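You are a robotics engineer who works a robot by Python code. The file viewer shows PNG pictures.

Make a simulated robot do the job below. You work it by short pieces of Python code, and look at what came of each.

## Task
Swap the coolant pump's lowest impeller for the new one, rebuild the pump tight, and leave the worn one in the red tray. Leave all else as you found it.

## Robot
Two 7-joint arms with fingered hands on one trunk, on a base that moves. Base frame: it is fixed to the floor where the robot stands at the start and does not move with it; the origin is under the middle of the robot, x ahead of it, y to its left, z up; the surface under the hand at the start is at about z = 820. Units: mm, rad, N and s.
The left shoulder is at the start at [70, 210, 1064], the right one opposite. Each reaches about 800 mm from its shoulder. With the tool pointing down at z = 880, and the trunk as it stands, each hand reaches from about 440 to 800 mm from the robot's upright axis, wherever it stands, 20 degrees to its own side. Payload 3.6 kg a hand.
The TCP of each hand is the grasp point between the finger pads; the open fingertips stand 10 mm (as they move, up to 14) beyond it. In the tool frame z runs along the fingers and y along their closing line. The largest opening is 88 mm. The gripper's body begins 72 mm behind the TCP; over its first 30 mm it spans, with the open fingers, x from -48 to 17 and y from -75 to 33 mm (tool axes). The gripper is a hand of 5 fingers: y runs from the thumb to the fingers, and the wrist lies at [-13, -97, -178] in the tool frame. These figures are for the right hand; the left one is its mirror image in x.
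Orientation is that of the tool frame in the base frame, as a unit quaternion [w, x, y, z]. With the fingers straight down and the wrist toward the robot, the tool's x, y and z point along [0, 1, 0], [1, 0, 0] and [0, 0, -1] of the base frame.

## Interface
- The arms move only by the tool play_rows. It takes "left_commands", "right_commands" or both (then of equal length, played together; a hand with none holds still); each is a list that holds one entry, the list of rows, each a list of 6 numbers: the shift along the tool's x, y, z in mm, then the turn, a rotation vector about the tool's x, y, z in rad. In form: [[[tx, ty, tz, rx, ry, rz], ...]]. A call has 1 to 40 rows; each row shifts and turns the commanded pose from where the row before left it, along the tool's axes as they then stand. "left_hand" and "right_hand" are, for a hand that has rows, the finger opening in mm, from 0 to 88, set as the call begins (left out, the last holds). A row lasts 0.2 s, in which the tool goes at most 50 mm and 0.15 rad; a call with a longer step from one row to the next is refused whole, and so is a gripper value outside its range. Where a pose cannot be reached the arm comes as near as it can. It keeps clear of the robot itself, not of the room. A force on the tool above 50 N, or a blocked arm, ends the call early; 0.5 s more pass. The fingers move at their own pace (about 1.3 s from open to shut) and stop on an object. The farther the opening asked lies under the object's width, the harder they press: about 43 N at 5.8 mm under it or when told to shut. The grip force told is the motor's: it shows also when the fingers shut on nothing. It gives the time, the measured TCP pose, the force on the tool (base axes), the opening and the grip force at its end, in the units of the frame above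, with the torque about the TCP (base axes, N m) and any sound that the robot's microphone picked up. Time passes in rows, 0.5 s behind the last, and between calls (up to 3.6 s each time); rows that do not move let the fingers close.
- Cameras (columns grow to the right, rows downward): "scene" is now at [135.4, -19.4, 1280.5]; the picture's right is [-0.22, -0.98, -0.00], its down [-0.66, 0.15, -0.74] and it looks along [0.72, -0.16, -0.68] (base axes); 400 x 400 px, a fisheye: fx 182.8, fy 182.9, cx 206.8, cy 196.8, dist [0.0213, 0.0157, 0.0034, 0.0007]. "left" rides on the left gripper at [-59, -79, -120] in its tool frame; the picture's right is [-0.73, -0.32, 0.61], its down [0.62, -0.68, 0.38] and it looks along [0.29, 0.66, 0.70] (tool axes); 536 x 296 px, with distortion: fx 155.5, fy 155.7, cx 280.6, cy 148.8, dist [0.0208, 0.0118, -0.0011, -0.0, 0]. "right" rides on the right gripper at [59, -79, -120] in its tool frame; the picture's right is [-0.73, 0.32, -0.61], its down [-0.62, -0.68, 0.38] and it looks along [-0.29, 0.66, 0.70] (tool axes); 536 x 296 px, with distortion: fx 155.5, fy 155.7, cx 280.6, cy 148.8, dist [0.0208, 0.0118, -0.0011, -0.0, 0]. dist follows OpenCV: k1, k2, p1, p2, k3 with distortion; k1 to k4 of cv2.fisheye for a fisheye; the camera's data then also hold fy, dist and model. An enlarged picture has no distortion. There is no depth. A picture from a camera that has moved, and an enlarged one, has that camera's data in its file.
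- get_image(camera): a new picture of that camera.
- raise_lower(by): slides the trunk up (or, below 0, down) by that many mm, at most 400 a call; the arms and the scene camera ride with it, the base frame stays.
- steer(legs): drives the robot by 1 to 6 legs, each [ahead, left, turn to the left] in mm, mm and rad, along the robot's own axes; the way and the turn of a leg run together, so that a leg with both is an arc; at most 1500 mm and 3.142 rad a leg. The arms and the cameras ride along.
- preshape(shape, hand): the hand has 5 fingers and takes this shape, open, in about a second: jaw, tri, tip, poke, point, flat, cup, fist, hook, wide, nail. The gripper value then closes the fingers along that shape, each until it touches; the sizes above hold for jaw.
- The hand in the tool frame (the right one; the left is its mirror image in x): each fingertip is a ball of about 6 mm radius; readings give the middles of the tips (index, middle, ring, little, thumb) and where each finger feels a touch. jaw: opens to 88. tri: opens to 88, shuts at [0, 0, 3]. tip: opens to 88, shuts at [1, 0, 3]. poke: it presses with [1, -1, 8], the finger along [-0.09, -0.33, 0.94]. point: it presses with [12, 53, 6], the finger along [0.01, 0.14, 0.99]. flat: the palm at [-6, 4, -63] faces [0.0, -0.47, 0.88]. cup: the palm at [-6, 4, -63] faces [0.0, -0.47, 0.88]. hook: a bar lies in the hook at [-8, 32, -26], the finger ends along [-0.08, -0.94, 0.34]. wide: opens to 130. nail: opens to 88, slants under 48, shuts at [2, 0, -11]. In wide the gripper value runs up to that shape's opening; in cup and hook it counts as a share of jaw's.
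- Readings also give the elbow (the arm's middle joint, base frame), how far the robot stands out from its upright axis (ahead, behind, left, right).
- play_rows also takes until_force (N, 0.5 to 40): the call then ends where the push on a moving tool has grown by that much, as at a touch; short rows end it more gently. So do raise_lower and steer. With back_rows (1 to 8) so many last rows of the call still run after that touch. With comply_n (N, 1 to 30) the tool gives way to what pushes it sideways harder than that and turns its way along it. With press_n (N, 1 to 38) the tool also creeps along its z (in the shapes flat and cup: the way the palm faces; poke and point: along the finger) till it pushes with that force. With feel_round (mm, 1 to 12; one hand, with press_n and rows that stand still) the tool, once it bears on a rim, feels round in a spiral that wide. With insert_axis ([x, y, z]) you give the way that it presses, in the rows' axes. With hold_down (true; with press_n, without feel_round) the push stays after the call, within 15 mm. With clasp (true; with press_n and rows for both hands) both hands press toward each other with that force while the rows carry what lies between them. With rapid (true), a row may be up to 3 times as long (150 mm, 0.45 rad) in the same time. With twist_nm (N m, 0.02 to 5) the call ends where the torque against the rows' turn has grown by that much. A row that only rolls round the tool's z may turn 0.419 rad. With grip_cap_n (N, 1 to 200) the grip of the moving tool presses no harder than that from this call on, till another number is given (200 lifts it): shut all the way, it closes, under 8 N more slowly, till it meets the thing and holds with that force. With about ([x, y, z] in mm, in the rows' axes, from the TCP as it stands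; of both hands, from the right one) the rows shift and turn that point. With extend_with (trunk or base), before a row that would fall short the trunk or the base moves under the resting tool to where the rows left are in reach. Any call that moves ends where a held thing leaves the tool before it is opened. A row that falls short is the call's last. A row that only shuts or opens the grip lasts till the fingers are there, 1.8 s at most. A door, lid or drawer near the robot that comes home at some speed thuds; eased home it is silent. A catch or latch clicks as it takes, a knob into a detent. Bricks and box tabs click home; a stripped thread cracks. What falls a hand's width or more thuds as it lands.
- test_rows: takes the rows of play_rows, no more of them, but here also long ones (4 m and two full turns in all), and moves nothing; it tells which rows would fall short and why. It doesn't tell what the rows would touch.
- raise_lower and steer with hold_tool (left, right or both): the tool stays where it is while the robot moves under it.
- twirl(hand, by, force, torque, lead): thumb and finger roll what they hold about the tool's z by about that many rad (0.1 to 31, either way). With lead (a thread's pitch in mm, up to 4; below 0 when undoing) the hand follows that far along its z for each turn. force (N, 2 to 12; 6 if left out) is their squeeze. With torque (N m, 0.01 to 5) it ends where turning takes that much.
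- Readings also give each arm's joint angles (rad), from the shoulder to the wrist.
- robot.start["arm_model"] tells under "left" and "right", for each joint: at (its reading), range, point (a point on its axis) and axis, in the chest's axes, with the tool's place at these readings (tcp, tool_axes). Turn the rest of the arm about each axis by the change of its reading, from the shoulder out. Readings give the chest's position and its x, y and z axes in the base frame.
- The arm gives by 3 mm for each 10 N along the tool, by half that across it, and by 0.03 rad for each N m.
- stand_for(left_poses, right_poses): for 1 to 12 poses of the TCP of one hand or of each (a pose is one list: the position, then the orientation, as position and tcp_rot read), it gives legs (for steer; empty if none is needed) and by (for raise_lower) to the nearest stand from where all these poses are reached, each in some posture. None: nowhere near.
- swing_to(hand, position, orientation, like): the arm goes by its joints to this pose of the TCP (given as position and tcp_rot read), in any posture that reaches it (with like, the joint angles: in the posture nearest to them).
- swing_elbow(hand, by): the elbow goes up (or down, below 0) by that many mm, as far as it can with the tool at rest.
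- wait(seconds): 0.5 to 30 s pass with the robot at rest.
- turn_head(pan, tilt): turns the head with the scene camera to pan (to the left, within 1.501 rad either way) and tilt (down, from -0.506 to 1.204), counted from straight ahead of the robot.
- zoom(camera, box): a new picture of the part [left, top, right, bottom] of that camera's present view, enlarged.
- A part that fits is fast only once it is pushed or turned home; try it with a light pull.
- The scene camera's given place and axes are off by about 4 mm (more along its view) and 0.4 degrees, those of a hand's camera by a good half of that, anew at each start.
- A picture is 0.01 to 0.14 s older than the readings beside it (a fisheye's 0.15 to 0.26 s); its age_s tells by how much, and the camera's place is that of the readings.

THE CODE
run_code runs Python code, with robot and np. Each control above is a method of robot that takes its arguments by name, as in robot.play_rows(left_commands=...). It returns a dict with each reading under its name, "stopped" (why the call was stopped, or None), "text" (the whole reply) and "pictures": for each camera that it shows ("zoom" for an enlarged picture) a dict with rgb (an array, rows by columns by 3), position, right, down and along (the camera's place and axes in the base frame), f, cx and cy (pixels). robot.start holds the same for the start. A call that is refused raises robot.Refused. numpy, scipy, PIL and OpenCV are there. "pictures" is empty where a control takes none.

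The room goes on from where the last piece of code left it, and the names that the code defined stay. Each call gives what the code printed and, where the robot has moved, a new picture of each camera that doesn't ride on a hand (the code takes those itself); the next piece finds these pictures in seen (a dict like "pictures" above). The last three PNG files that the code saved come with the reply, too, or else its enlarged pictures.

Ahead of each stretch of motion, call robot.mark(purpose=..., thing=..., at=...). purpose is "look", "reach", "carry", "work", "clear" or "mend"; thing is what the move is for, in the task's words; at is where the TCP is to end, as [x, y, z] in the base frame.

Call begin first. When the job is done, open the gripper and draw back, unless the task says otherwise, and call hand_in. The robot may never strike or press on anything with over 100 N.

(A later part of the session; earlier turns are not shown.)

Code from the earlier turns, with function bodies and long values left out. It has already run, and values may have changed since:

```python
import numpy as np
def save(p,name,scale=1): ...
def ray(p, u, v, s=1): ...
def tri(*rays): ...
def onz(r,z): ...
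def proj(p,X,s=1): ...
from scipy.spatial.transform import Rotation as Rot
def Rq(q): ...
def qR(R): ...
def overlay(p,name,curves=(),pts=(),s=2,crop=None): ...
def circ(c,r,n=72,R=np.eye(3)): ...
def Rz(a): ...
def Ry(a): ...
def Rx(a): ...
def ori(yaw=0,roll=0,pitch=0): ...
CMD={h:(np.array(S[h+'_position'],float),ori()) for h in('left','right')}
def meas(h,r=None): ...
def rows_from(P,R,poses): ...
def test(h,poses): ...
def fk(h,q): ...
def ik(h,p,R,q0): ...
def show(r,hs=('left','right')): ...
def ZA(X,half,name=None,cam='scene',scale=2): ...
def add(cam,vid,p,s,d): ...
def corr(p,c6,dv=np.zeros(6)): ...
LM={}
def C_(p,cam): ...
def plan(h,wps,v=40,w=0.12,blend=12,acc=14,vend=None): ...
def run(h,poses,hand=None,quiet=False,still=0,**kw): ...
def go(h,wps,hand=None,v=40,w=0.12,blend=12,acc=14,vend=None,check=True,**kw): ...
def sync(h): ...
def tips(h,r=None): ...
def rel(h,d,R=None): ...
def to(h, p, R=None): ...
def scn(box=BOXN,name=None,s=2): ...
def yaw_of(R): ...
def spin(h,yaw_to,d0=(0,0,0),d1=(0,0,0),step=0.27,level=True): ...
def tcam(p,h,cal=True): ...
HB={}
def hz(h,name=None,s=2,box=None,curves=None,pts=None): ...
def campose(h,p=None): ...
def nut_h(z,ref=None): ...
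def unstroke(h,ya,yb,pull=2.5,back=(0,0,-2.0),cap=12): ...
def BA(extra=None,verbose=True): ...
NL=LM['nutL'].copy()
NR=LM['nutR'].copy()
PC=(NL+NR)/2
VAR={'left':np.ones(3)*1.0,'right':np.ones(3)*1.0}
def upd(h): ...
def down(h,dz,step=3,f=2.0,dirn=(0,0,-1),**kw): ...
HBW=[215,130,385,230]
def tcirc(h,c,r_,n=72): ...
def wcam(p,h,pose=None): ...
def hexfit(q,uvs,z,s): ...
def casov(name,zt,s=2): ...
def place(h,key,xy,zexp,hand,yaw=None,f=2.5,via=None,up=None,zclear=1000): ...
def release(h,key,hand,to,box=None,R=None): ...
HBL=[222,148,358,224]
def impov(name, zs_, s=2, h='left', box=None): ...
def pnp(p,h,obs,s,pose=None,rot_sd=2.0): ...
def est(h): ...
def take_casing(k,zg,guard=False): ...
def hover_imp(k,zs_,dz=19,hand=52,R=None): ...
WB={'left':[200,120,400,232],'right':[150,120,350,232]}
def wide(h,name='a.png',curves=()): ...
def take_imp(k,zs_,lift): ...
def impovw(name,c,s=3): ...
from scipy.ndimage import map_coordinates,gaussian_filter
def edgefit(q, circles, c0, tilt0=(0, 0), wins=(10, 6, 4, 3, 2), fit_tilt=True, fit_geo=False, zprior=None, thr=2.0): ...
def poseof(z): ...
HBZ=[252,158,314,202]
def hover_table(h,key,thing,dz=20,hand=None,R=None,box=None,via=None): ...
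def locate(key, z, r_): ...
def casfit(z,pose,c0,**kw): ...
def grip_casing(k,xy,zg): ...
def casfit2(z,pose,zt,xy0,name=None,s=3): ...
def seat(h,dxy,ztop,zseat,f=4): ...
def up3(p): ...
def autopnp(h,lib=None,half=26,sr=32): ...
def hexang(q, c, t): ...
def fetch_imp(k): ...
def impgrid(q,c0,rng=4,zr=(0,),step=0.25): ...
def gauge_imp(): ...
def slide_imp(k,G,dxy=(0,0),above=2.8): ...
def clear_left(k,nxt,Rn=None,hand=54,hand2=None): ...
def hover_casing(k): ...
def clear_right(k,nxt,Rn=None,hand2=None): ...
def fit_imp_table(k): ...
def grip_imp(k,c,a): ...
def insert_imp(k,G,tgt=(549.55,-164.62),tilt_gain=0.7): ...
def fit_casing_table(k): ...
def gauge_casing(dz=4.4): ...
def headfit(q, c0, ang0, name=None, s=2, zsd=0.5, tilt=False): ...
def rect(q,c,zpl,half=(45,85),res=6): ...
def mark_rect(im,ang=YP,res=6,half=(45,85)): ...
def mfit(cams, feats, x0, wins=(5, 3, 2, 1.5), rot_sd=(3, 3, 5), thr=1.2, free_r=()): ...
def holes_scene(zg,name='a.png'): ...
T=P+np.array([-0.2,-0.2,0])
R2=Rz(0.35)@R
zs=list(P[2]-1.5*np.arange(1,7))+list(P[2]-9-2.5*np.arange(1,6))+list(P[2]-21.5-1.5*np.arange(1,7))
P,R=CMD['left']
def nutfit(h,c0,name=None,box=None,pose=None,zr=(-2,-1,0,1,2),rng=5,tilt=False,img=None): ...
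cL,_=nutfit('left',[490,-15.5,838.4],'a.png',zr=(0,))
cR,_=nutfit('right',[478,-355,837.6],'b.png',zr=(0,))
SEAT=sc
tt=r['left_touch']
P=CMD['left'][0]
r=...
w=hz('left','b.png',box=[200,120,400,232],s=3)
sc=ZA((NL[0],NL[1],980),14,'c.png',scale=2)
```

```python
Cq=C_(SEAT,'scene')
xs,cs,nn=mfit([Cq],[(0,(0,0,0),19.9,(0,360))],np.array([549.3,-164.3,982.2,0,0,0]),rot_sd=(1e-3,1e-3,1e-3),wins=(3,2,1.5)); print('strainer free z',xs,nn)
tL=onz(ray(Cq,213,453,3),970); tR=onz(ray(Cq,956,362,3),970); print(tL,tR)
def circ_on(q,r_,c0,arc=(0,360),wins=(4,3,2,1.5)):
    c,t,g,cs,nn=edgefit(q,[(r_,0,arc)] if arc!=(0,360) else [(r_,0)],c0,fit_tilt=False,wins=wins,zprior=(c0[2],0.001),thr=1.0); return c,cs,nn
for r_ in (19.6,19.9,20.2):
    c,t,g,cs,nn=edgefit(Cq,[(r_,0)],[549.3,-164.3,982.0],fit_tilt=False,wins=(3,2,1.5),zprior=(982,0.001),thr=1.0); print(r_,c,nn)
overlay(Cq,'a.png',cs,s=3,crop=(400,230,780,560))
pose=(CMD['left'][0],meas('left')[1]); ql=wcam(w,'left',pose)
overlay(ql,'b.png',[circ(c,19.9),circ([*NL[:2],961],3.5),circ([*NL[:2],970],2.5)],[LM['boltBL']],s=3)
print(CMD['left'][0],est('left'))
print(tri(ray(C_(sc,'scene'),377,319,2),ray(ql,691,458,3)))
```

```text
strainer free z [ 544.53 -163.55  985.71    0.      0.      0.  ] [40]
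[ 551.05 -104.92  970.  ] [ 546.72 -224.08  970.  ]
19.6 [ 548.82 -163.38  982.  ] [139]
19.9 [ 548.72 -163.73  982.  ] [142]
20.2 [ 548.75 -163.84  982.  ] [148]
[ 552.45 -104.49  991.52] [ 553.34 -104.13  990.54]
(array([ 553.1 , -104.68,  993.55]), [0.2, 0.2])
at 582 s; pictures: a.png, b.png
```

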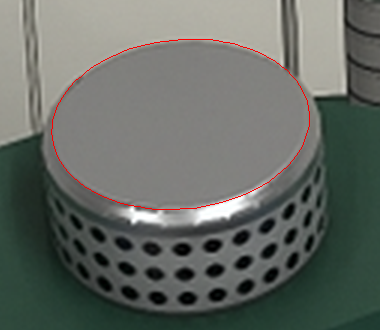

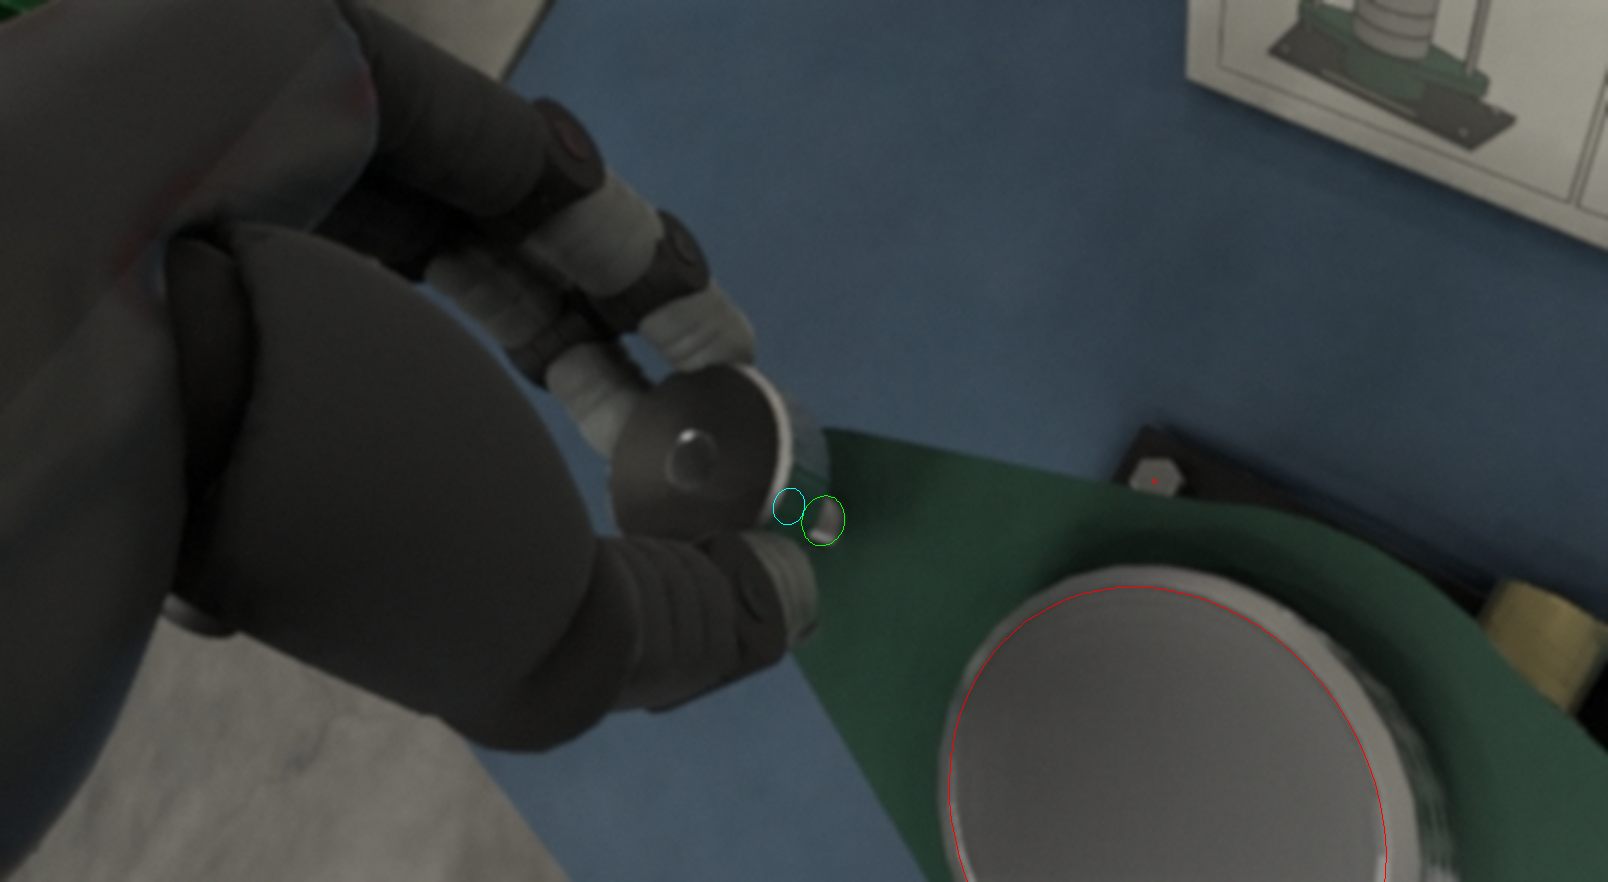

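```python
def nut2(h,N,name=True,pose=None,zg=None,sarc=(0,360)):
    pose=pose or (CMD[h][0],meas(h)[1]); zg=zg or pose[0][2]+2
    sc=ZA((N[0],N[1],zg-4),10); Cs=C_(sc,'scene')
    hb=hz(h,None,box=HBZ if h=='left' else [245,158,307,202]); qh=wcam(hb,h,pose)
    c,_=nutfit(h,[pose[0][0],pose[0][1],zg],img=hb,pose=pose,zr=(-1.5,-0.75,0,0.75,1.5),rng=3)
    feats=[(0,(0,0,0),3.1,(0,360)),(0,(0,0,0),12.7,(90,270)),(1,(0,0,0),3.1,(0,360)),(1,(0,0,0),12.7,(0,360))]
    x,cs,nn=mfit([Cs,qh],feats,np.r_[c,0,0,0],wins=(8,5,3,2),rot_sd=(4,4,1e-3),free_r=[(0,2),(1,3)])
    R=Rot.from_rotvec(np.radians(x[3:6])).as_matrix(); bot=x[:3]-15*R[:,2]
    print('top',x[:3],'tilt',x[3:5],'dr',x[6:],'bottom',bot,'off',bot[:2]-np.array(N[:2]),nn)
    if name:
        overlay(Cs,'a.png',cs[0]+[circ([N[0],N[1],970],2.4),circ([N[0],N[1],961],3.0)],s=2); overlay(qh,'b.png',cs[1]+[circ([N[0],N[1],961],3.0)],s=2)
    return x,bot
x,bot=nut2('left',NL)
```

```text
top [ 552.71 -104.53  992.92] tilt [-1.6   0.78] dr [0.65 0.39] bottom [ 552.51 -104.95  977.93] off [ 0.34 -0.35] [39, 38, 40, 34]
at 582 s; pictures: a.png, b.png
```

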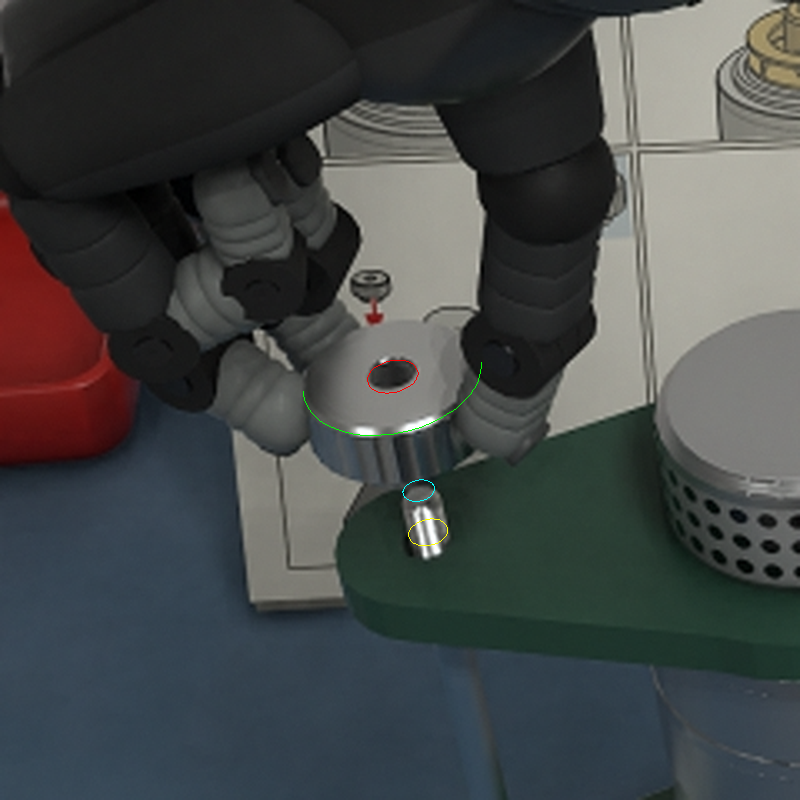

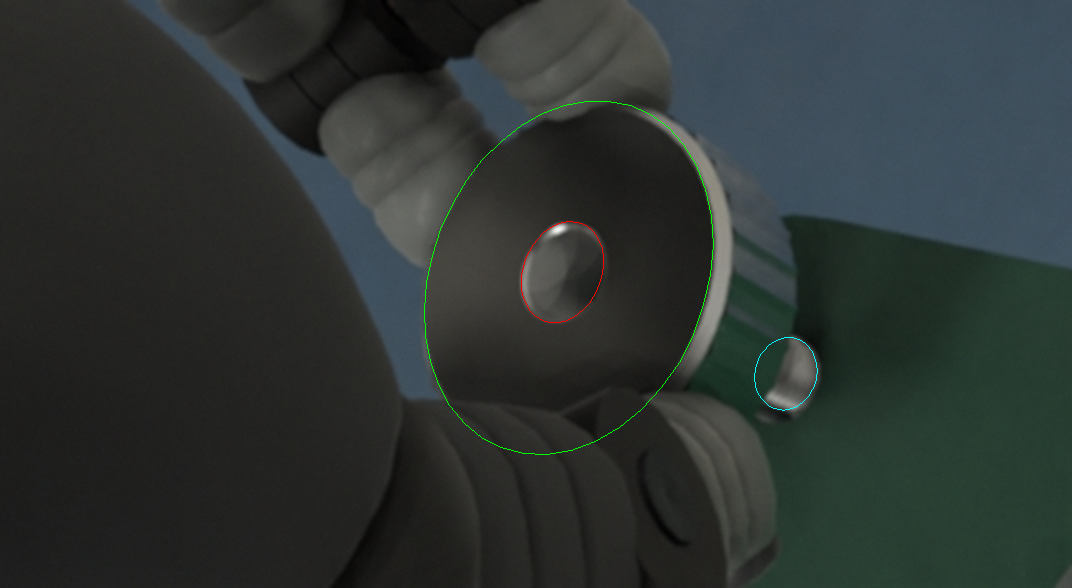

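```python
P,R=CMD['left']; T=P+np.array([-0.5,0.2,0])
zs=[P[2]-2,P[2]-5]+list(P[2]-5-1.3*np.arange(1,10))
r=run('left',[(np.array([T[0],T[1],z_]),R) for z_ in zs],until_force=2.5)
if r['stopped']: CMD['left']=(np.array([T[0],T[1],est('left')[2]]),R); VAR['left'][2]=0.7
print(CMD['left'][0],zs[-1])
x,bot=nut2('left',NL)
```

```text
t 584.7 stopped: stopped in row 10 (left hand): the force on the tool changed by as much as was asked; the commanded pose now lies on the row's line, as far along as the tool got
left [ 550.6 -104.8  977.9] dev [0. 0. 0.] rot [0. 0. 0.] F [1.1, 0.6, -3.2] T [-0.03, 0.01, -0.03] w 18.0 gf 8.2
  | left_fingertips: [[-8.4, 15.4, 3.3], [8.5, 14.4, 3.3], [21.0, -3.3, -55.2], [31.5, -5.4, -59.1], [0.3, -17.4, 2.8]]
  | left_touch: [[-5.8, 11.4, 4.2], [6.4, 11.0, 3.2], -, -, [-0.6, -13.2, 3.1]]
  | left joints allow a turn about the tool's z of: [3.316, -0.175]
  | stopped in row 10 (left hand): the force on the tool changed by as much as was asked; the commanded pose now lies on the row's line, as far along as the tool got
[ 551.95 -104.29  979.55] 974.8235675753344
top [ 552.28 -103.23  979.37] tilt [-0.18 -2.45] dr [0.32 0.19] bottom [ 552.92 -103.28  964.38] off [0.76 1.33] [31, 36, 39, 34]
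at 585 s; pictures: scene, a.png, b.png
```

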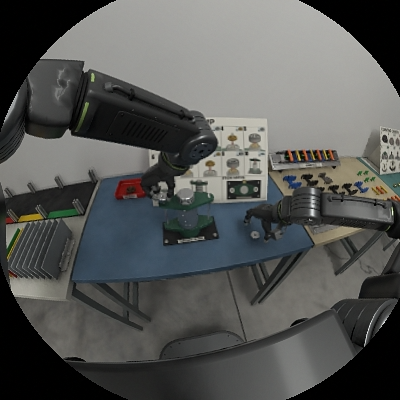

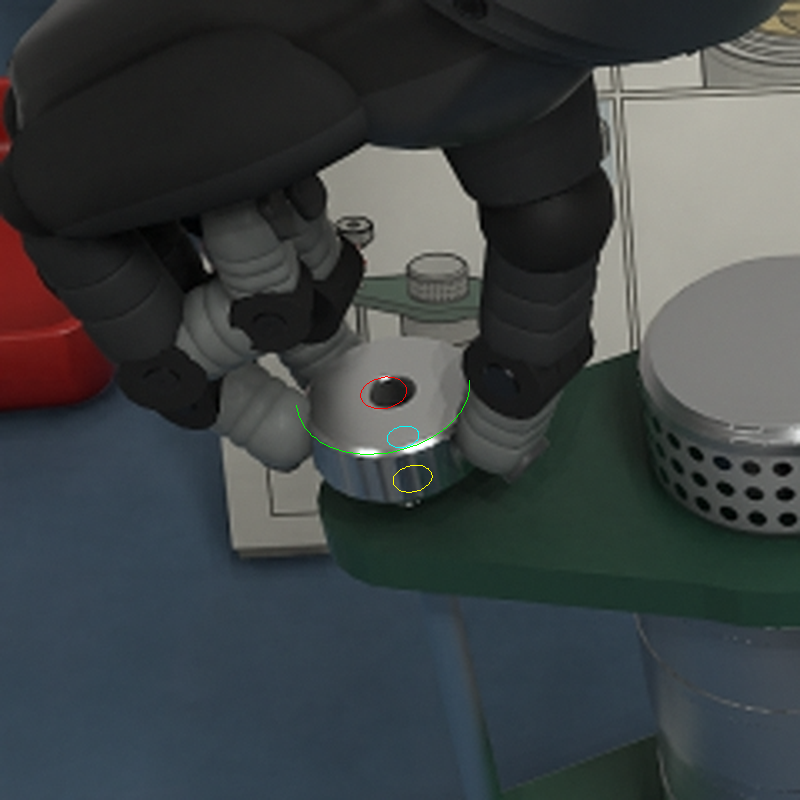

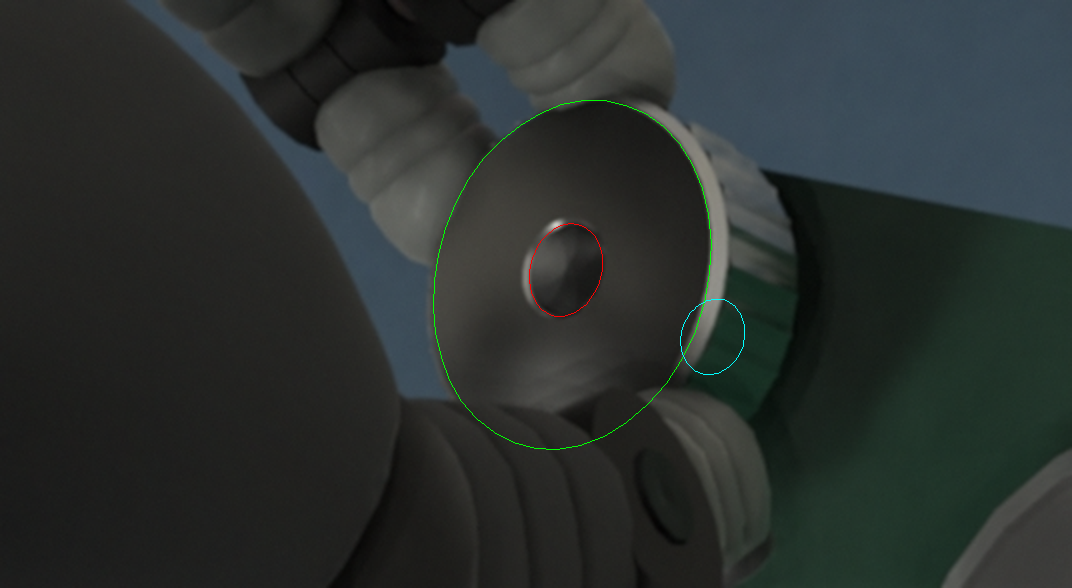

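```python
def nutz(N,name=None,zr=(973,984)):
    sc=ZA((N[0],N[1],976),10); Cs=C_(sc,'scene')
    im=gaussian_filter(np.asarray(Cs['rgb'],float),(0.8,0.8,0)); gy,gx=np.gradient(im,axis=(0,1)); G=np.minimum(np.sqrt((gx**2+gy**2).sum(-1)),14)
    t=np.linspace(0,2*np.pi,60,endpoint=False); base=np.stack([3.45*np.cos(t),3.45*np.sin(t),0*t],1)
    D=np.array([[0,b,c] for b in np.arange(-2,2.01,0.1) for c in np.arange(zr[0],zr[1],0.05)])
    uv=proj(Cs,(np.array([N[0],N[1],0])+D)[:,None]+base[None]); s_=map_coordinates(G,[uv[...,1],uv[...,0]],order=1,mode='nearest').mean(1); d=D[s_.argmax()]
    c=np.array([N[0],N[1],0])+d
    if name: overlay(Cs,name,[circ(c,3.45),circ(c,13)[15:60]],s=2)
    return round(float(d[2]),2),round(float(d[1]),2),round(float(s_.max()),1)
print('before',nutz(NL,'a.png'))
robot.mark(purpose="work",thing="left thumb nut",at=[NL[0],NL[1],974.5])
P,R=CMD['left']; poses=spin('left',-108)
print(test('left',poses))
r=run('left',poses,hand=0,still=2,press_n=3,grip_cap_n=12)
Pm=est('left'); print(Pm); CMD['left']=(np.array([P[0],P[1],Pm[2]]),poses[-1][1]); VAR['left'][2]=0.7
print('after',nutz(NL,'b.png')); hz('left','c.png',box=HBL)
```

```text
before (979.2, 0.0, 14.0)
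every row is in reach
left fingertips at the last pose, as now bent (base frame): [[538.0, -117.0, 974.0], [554.0, -121.0, 975.0], [572.0, -109.0, 1033.0], [582.0, -110.0, 1037.0], [556.0, -89.0, 975.0]]
t 588.0 stopped: None
left [ 551.6 -106.6  975.7] dev [0. 0. 0.] rot [0. 0. 0.] F [2.9, 0.3, 2.9] T [0.01, -0.02, 0.02] w 18.8 gf 11.8
  | left_mean force: [2.05, -0.7, 2.87]
  | left_fingertips: [[-7.3, 13.7, 2.7], [7.8, 14.0, 1.7], [21.0, -3.3, -55.2], [29.8, -4.8, -59.7], [-1.0, -18.0, 2.9]]
  | left_touch: [[-5.4, 10.7, 3.4], [6.0, 11.2, 4.1], -, -, [-1.2, -14.3, 3.4]]
  | left joints allow a turn about the tool's z of: [0.349, -3.142]
[ 551.74 -105.84  977.32]
after (979.1, -0.3, 14.0)
at 588 s; pictures: scene, a.png, b.png, c.png
```

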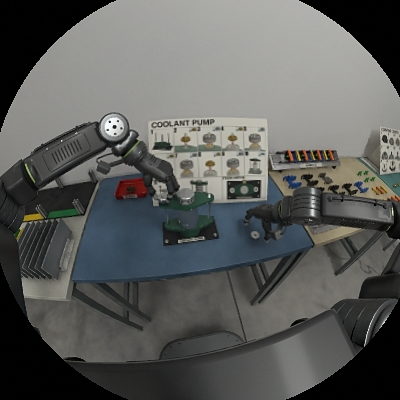

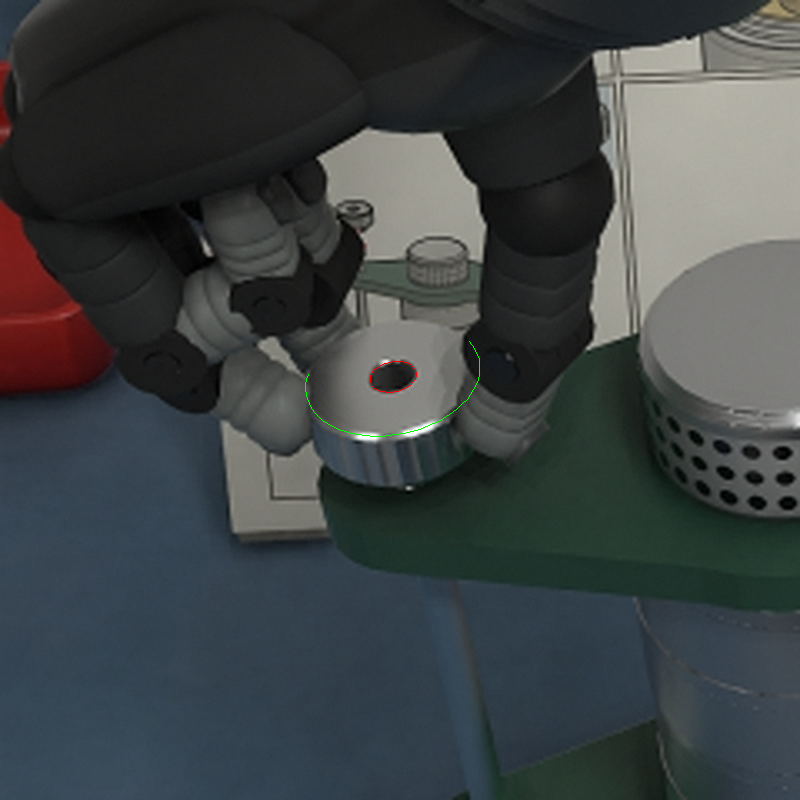

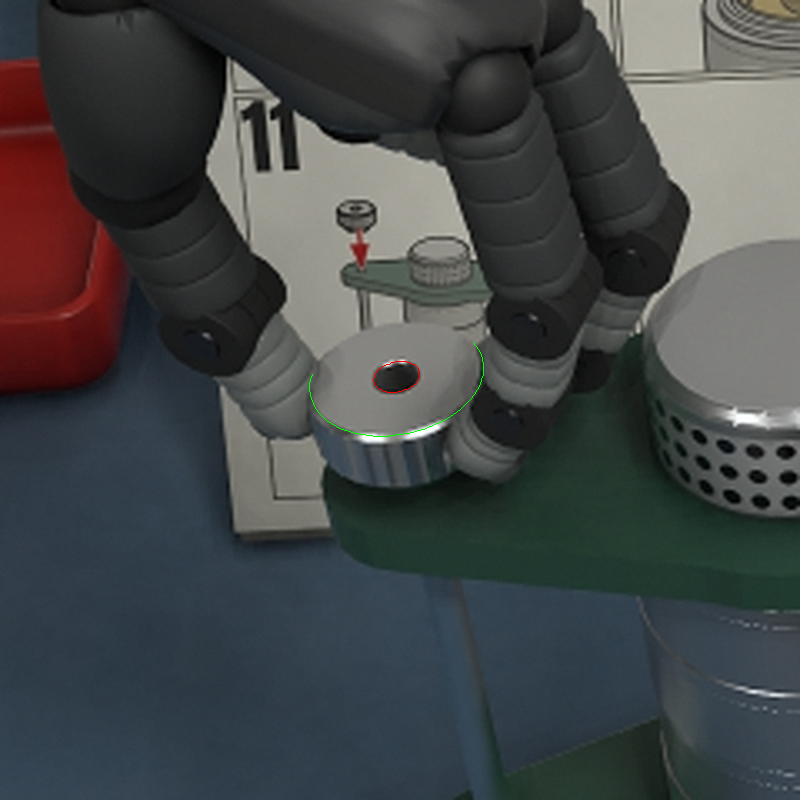

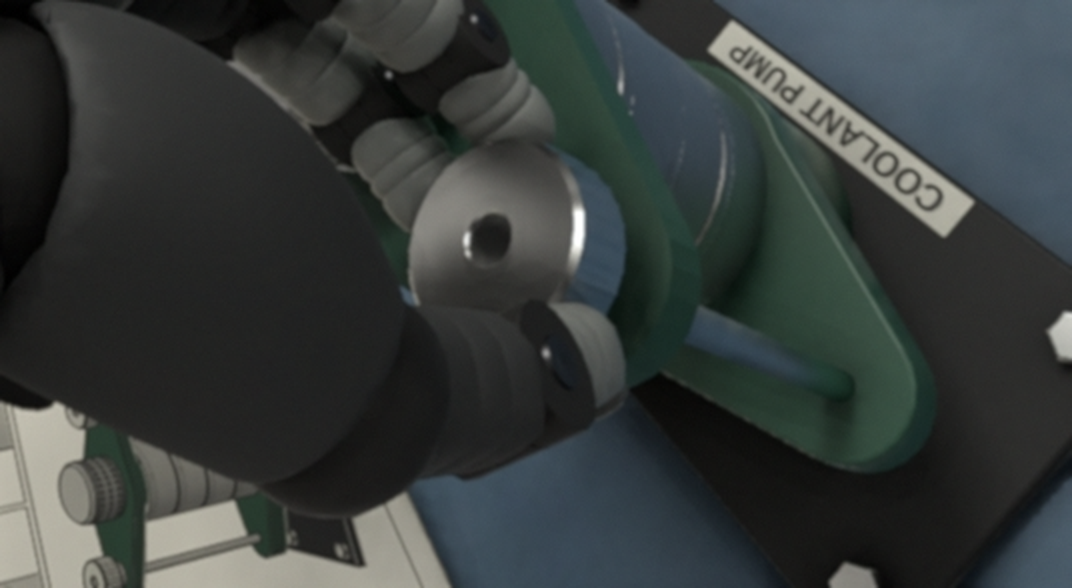

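```python
def stroke(h,N,ya,yb,zt,press=None,cap=12,twist=None,dxy=(0,0),lead=0.9,opening=36,step=0.27):
    P,R=CMD[h]; d0=np.array([dxy[0],dxy[1],zt-P[2]])
    r=run(h,spin(h,ya,d0=d0),hand=opening,quiet=True)
    if r['stopped']: return r
    e0=est(h)
    r=run(h,[],hand=0,still=1,grip_cap_n=cap,quiet=True); f0=r[h+'_force']; t0=np.array(r[h+'_fingertips'])[[0,1,4]]
    if r['stopped']: return r
    P,R=CMD[h]; kw={}
    if press: kw['press_n']=press
    if twist: kw['twist_nm']=twist
    poses=spin(h,yb,d0=(0,0,0 if press else -lead),step=step)
    r=run(h,poses,still=2,quiet=True,**kw); e1=est(h)
    if press and not r['stopped']: CMD[h]=(np.array([P[0],P[1],e1[2]]),poses[-1][1]); VAR[h][2]=0.7
    if r['stopped']: CMD[h]=(np.array([P[0],P[1],P[2]-(0 if press else lead)]),ori(yaw_of(meas(h)[1])))
    t1=np.array(r[h+'_fingertips'])[[0,1,4]]
    print('t',r['time'],'e0',e0,'e1',e1,'F0',f0,'F1',r.get(h+'_mean force'),'T',r[h+'_torque'],'tips',np.round(t0[:,0],1),np.round(t1[:,0],1),'gf',r[h+'_finger_force'],'nutz',nutz(N,'a.png'),r['stopped'])
    return r
r=stroke('left',NL,62,-108,978.3,press=3,dxy=(0.2,0.2))
```

```text
t 595.7 e0 [ 551.36 -105.61  977.17] e1 [ 553.46 -104.36  974.07] F0 [-0.7, 0.7, -0.4] F1 [1.77, 2.41, 3.94] T [0.01, 0.0, 0.02] tips [-7.4  7.1 -0.2] [-6.   7.4  0.2] gf 11.7 nutz (978.5, -0.2, 14.0) None
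at 596 s; pictures: scene, a.png
```

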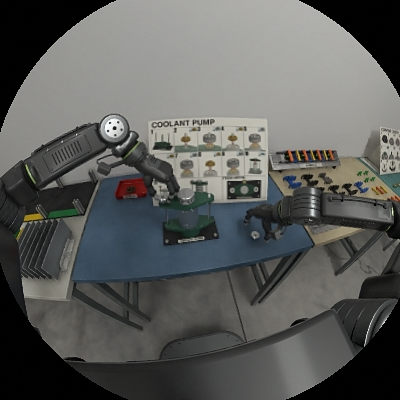

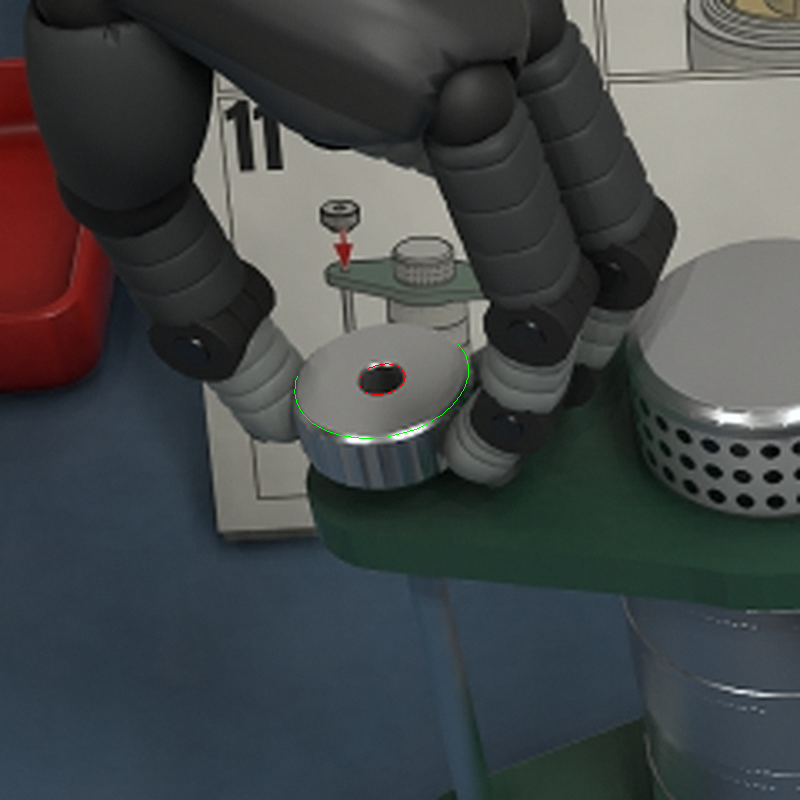

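```python
P,R=CMD['left']; CMD['left']=(np.array([P[0],P[1],975.0]),R)
r=stroke('left',NL,62,-108,977.6,dxy=(0.4,0.4),lead=0.6,twist=0.12)
if not r['stopped']: r=stroke('left',NL,62,-108,CMD['left'][0][2],lead=0.5,twist=0.12)
if not r['stopped']: r=stroke('left',NL,62,-108,CMD['left'][0][2],lead=0.5,twist=0.12)
print(CMD['left'][0])
```

```text
t 603.7 e0 [ 551.35 -105.15  975.66] e1 [ 552.52 -103.95  975.06] F0 [0.0, -0.4, 0.7] F1 [1.7, 0.69, 0.53] T [0.02, -0.02, 0.0] tips [-7.3  7.9  0.4] [-7.3  7.2 -1.8] gf 10.5 nutz (978.2, -0.2, 14.0) None
t 611.8 e0 [ 553.21 -104.92  974.63] e1 [ 552.15 -104.09  974.19] F0 [-0.5, 0.2, 0.2] F1 [1.09, 1.18, 0.26] T [0.03, -0.07, 0.03] tips [-7.4  7.8 -0.8] [-7.1  7.1  0.8] gf 12.2 nutz (977.6, 0.0, 14.0) None
t 619.8 e0 [ 552.63 -106.21  974.88] e1 [ 552.32 -104.62  974.51] F0 [-0.6, 0.6, -0.3] F1 [2.36, 0.88, 0.39] T [0.0, -0.03, 0.02] tips [-6.9  7.1 -0.4] [-7.6  7.8 -0.4] gf 11.8 nutz (977.05, -0.1, 14.0) None
[ 552.55 -103.69  976.  ]
at 620 s; pictures: scene, a.png
```

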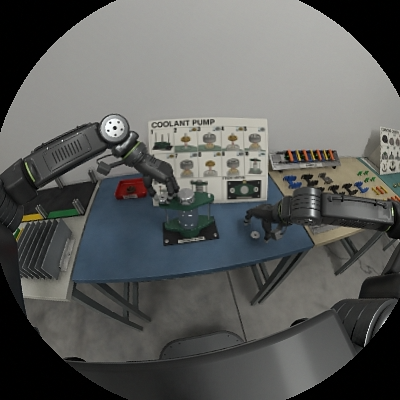

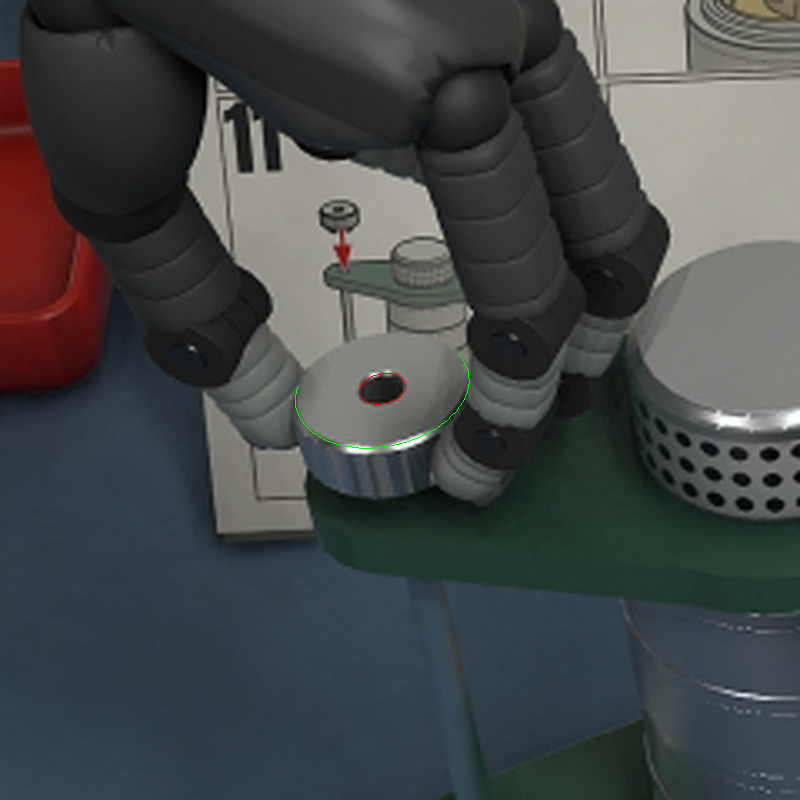

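```python
for i in range(3):
    r=stroke('left',NL,62,-108,CMD['left'][0][2]+0.2,dxy=(0.2,0.1) if i==0 else (0,0),lead=0.5,twist=0.1)
    if r['stopped'] or abs(r['left_torque'][2])>0.07: break
print(CMD['left'][0], yaw_of(meas('left')[1]))
```

```text
t 627.4 e0 [ 552.59 -105.18  974.69] e1 [ 551.84 -103.53  973.27] F0 [-0.1, -0.3, -0.8] F1 [-2.22, 1.66, 0.18] T [0.0, 0.0, 0.01] tips [-7.2  8.8 -0.3] [-8.2  8.8 -1.1] gf 11.9 nutz (976.3, -0.1, 14.0) None
t 635.4 e0 [ 552.83 -105.34  973.32] e1 [ 552.51 -105.08  973.59] F0 [0.0, 0.9, 0.3] F1 [1.14, -1.83, 0.23] T [-0.01, 0.0, 0.03] tips [-8.   7.5 -0.3] [-8.   7.4 -1. ] gf 11.9 nutz (975.9, -0.2, 14.0) None
t 643.5 e0 [ 552.98 -106.32  972.97] e1 [ 550.96 -104.42  972.57] F0 [2.9, 1.9, -0.2] F1 [-3.84, 2.02, 0.37] T [0.02, 0.0, 0.04] tips [-8.2  7.6 -0.9] [-7.8  7.6 -0.9] gf 11.9 nutz (977.2, 0.0, 14.0) None
[ 552.75 -103.59  975.1 ] -107.94543896303367
at 643 s; pictures: scene, a.png
```

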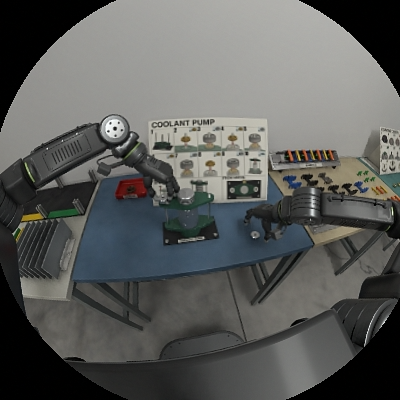

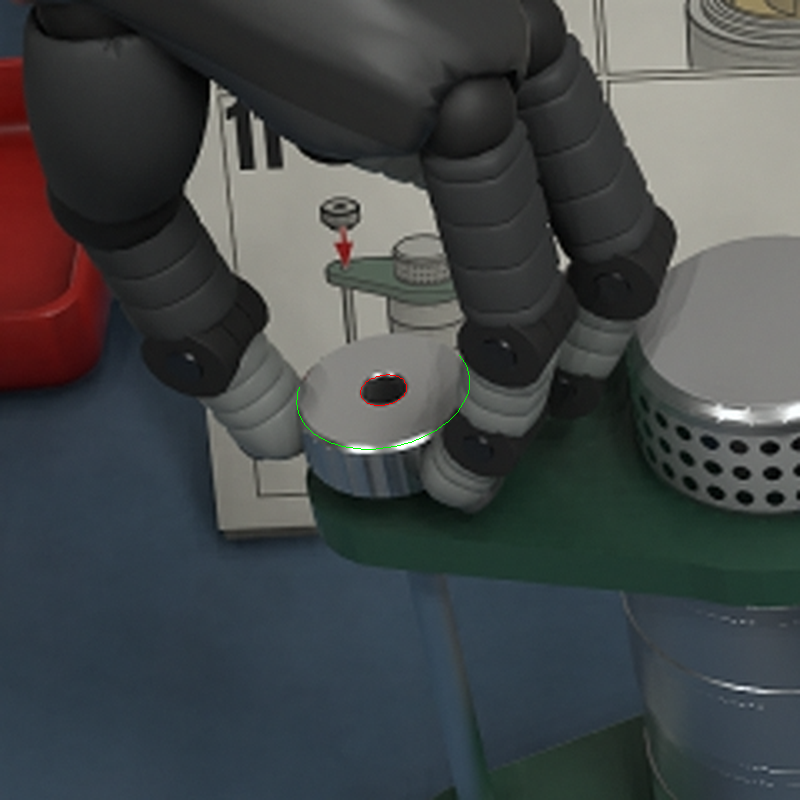

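```python
sc=ZA((PC[0],PC[1],905),42); Cs=C_(sc,'scene')
overlay(Cs,'a.png',[circ([*NR[:2],961],3.6),circ([548.72,-163.73,982],19.9),circ([*NL[:2],975.8],13)],[LM[k] for k in('boltBL','boltBR','boltFL','boltFR','labTL','labTR','labBL','labBR','tipR','board')],s=4)
print(sc['position'],SEAT['position'])
print(nutz(NL))
hz('left','b.png',box=[200,120,400,232],s=3)
```

```text
[ 203.9 -138.  1285. ] [ 204.1 -138.4 1284. ]
(977.2, 0.0, 14.0)
at 643 s; pictures: a.png, b.png
```

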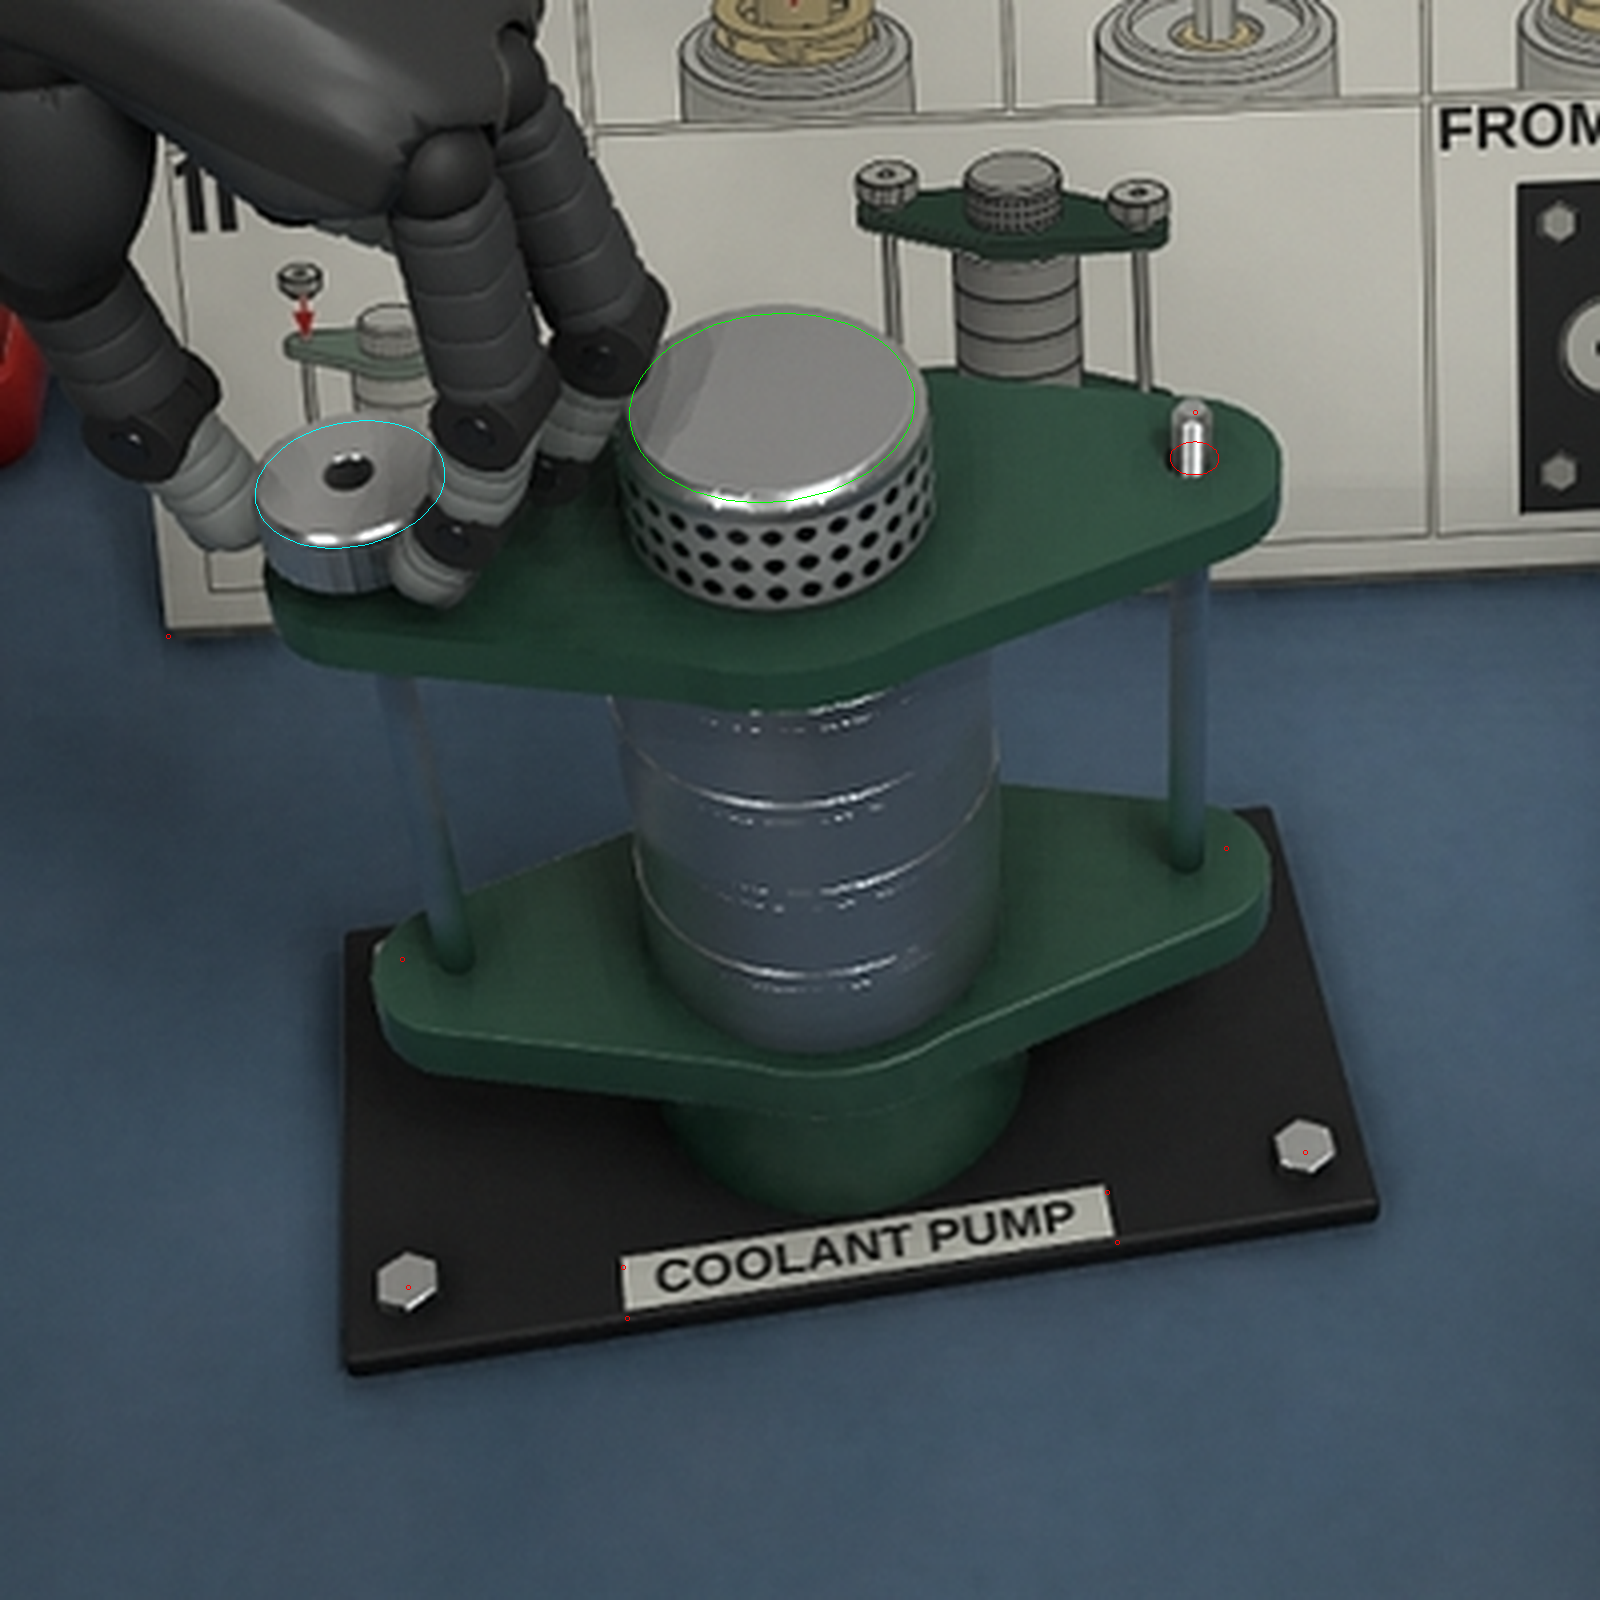

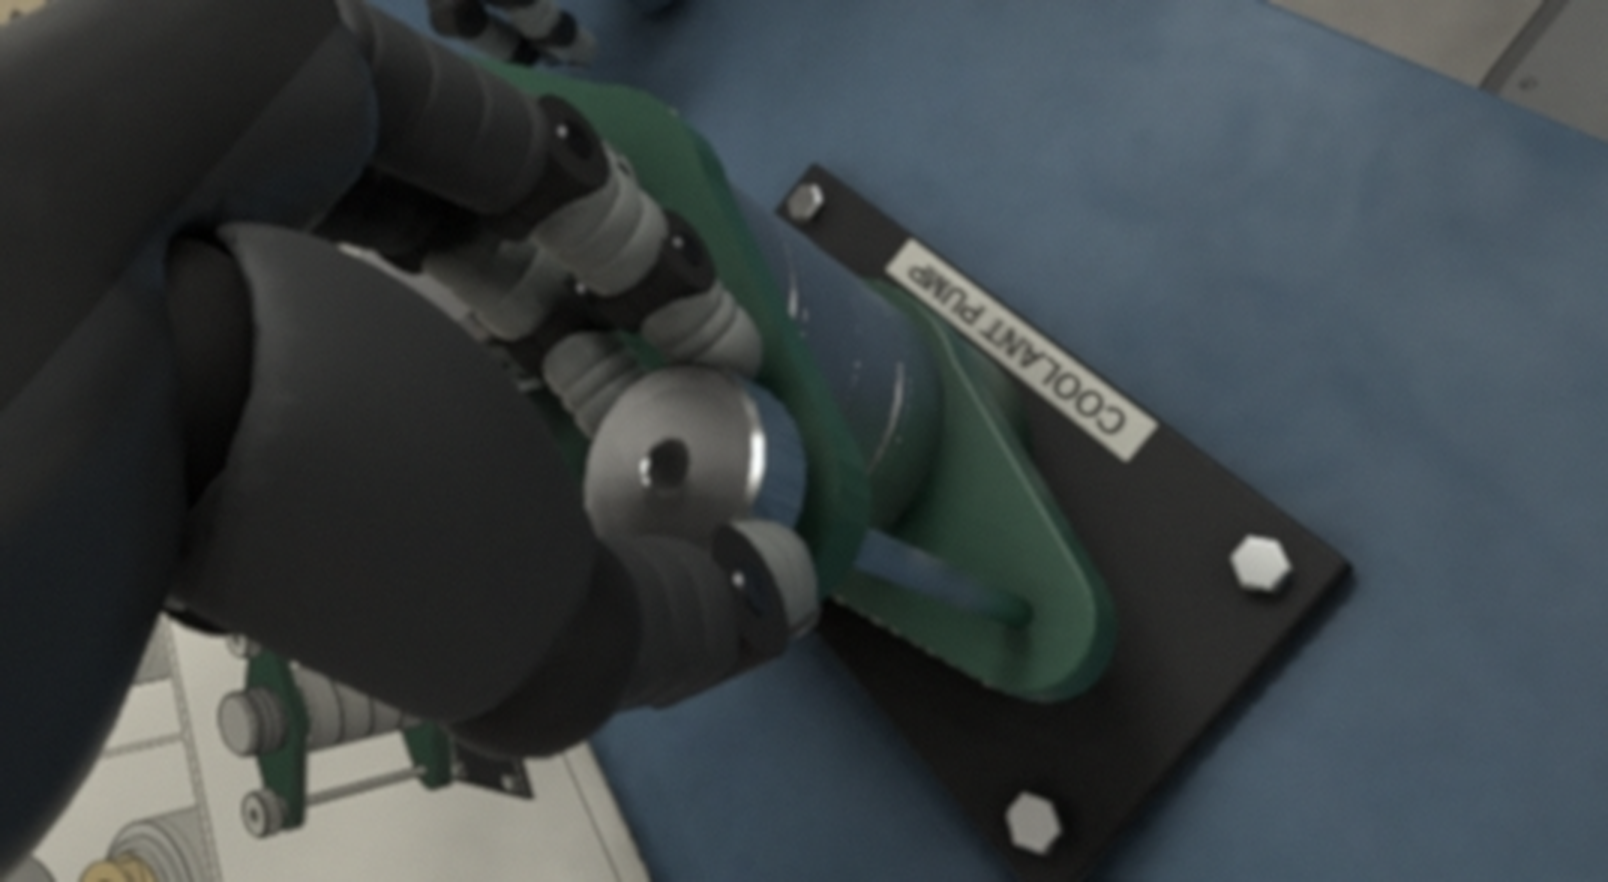

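```python
robot.mark(purpose="clear",thing="left thumb nut",at=[545,60,1015])
r=run('left',[],hand=38,still=1,quiet=True)
P,R=CMD['left']
r=go('left',[((P[0],P[1],1005),R),((P[0],-70,1015),ori(-95)),((545,60,1015),ori(0))],blend=12,w=0.14,quiet=True); upd('left')
robot.mark(purpose="reach",thing="right thumb nut",at=[478.5,-353.7,835.6])
r=go('right',[((478.5,-353.7,835.6),ori(20))],hand=40,v=8,acc=4,quiet=True); upd('right')
r=run('right',[],hand=0,still=3,grip_cap_n=12,quiet=True); print(r['right_mean force'],r['right_touch'],r['right_grip_width'],r['right_fingertips'])
tt=r['right_touch']; assert all(tt[i] is not None for i in(0,1,4))
robot.mark(purpose="carry",thing="right thumb nut",at=[NR[0],NR[1],978])
P=CMD['right'][0]
r=go('right',[((P[0],P[1],900),ori(30)),((505,-300,1008),ori(75)),((NR[0]-3,NR[1]-5,1008),ori(108)),((NR[0],NR[1],1003),None),((NR[0],NR[1],991),None)],blend=14,vend=8); upd('right')
w=hz('right',None,box=WB['right']); pose=(CMD['right'][0],meas('right')[1]); ql=wcam(w,'right',pose)
overlay(ql,'b.png',[circ([548.72,-163.73,982],19.9),circ([*NR[:2],961],3.5),circ([*NR[:2],970],2.5)],[LM[k] for k in('boltBL','boltBR','boltFL','boltFR','labTL','labTR','labBL','labBR')],s=3)
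sc=ZA((PC[0],PC[1]-20,905),42); Cs=C_(sc,'scene')
overlay(Cs,'a.png',[circ([*NR[:2],961],3.6),circ([548.72,-163.73,982],19.9),circ([*NL[:2],975.8],13)],[LM[k] for k in('boltBL','boltBR','boltFL','boltFR','labTL','labTR','labBL','labBR','tipR','board')],s=4)
```

```text
[-0.04, 0.02, 0.15] [[5.0, 9.8, 2.8], [-4.9, 10.5, 2.9], None, None, [0.2, -14.2, 2.0]] 19.0 [[6.6, 14.1, 3.2], [-6.6, 13.4, 2.6], [-20.6, -6.0, -51.9], [-29.9, -7.2, -57.8], [-0.6, -18.6, 1.6]]
t 657.3 stopped: None
right [ 549.8 -224.1  989.4] dev [ 2.37  0.37 -1.6 ] rot [-0.1  0.3 -0.1] F [-0.4, 0.3, -0.8] T [0.01, 0.04, -0.02] w 18.9 gf 11.9
  | right_fingertips: [[6.6, 14.1, 3.2], [-6.6, 13.4, 2.6], [-21.3, -3.6, -55.9], [-30.8, -4.9, -58.9], [-0.6, -18.6, 1.6]]
  | right_touch: [[4.9, 10.5, 3.1], [-4.5, 10.8, 2.9], -, -, [0.5, -13.6, 2.0]]
  | right joints allow a turn about the tool's z of: [3.316, -0.349]
at 657 s; pictures: scene, b.png, a.png
```

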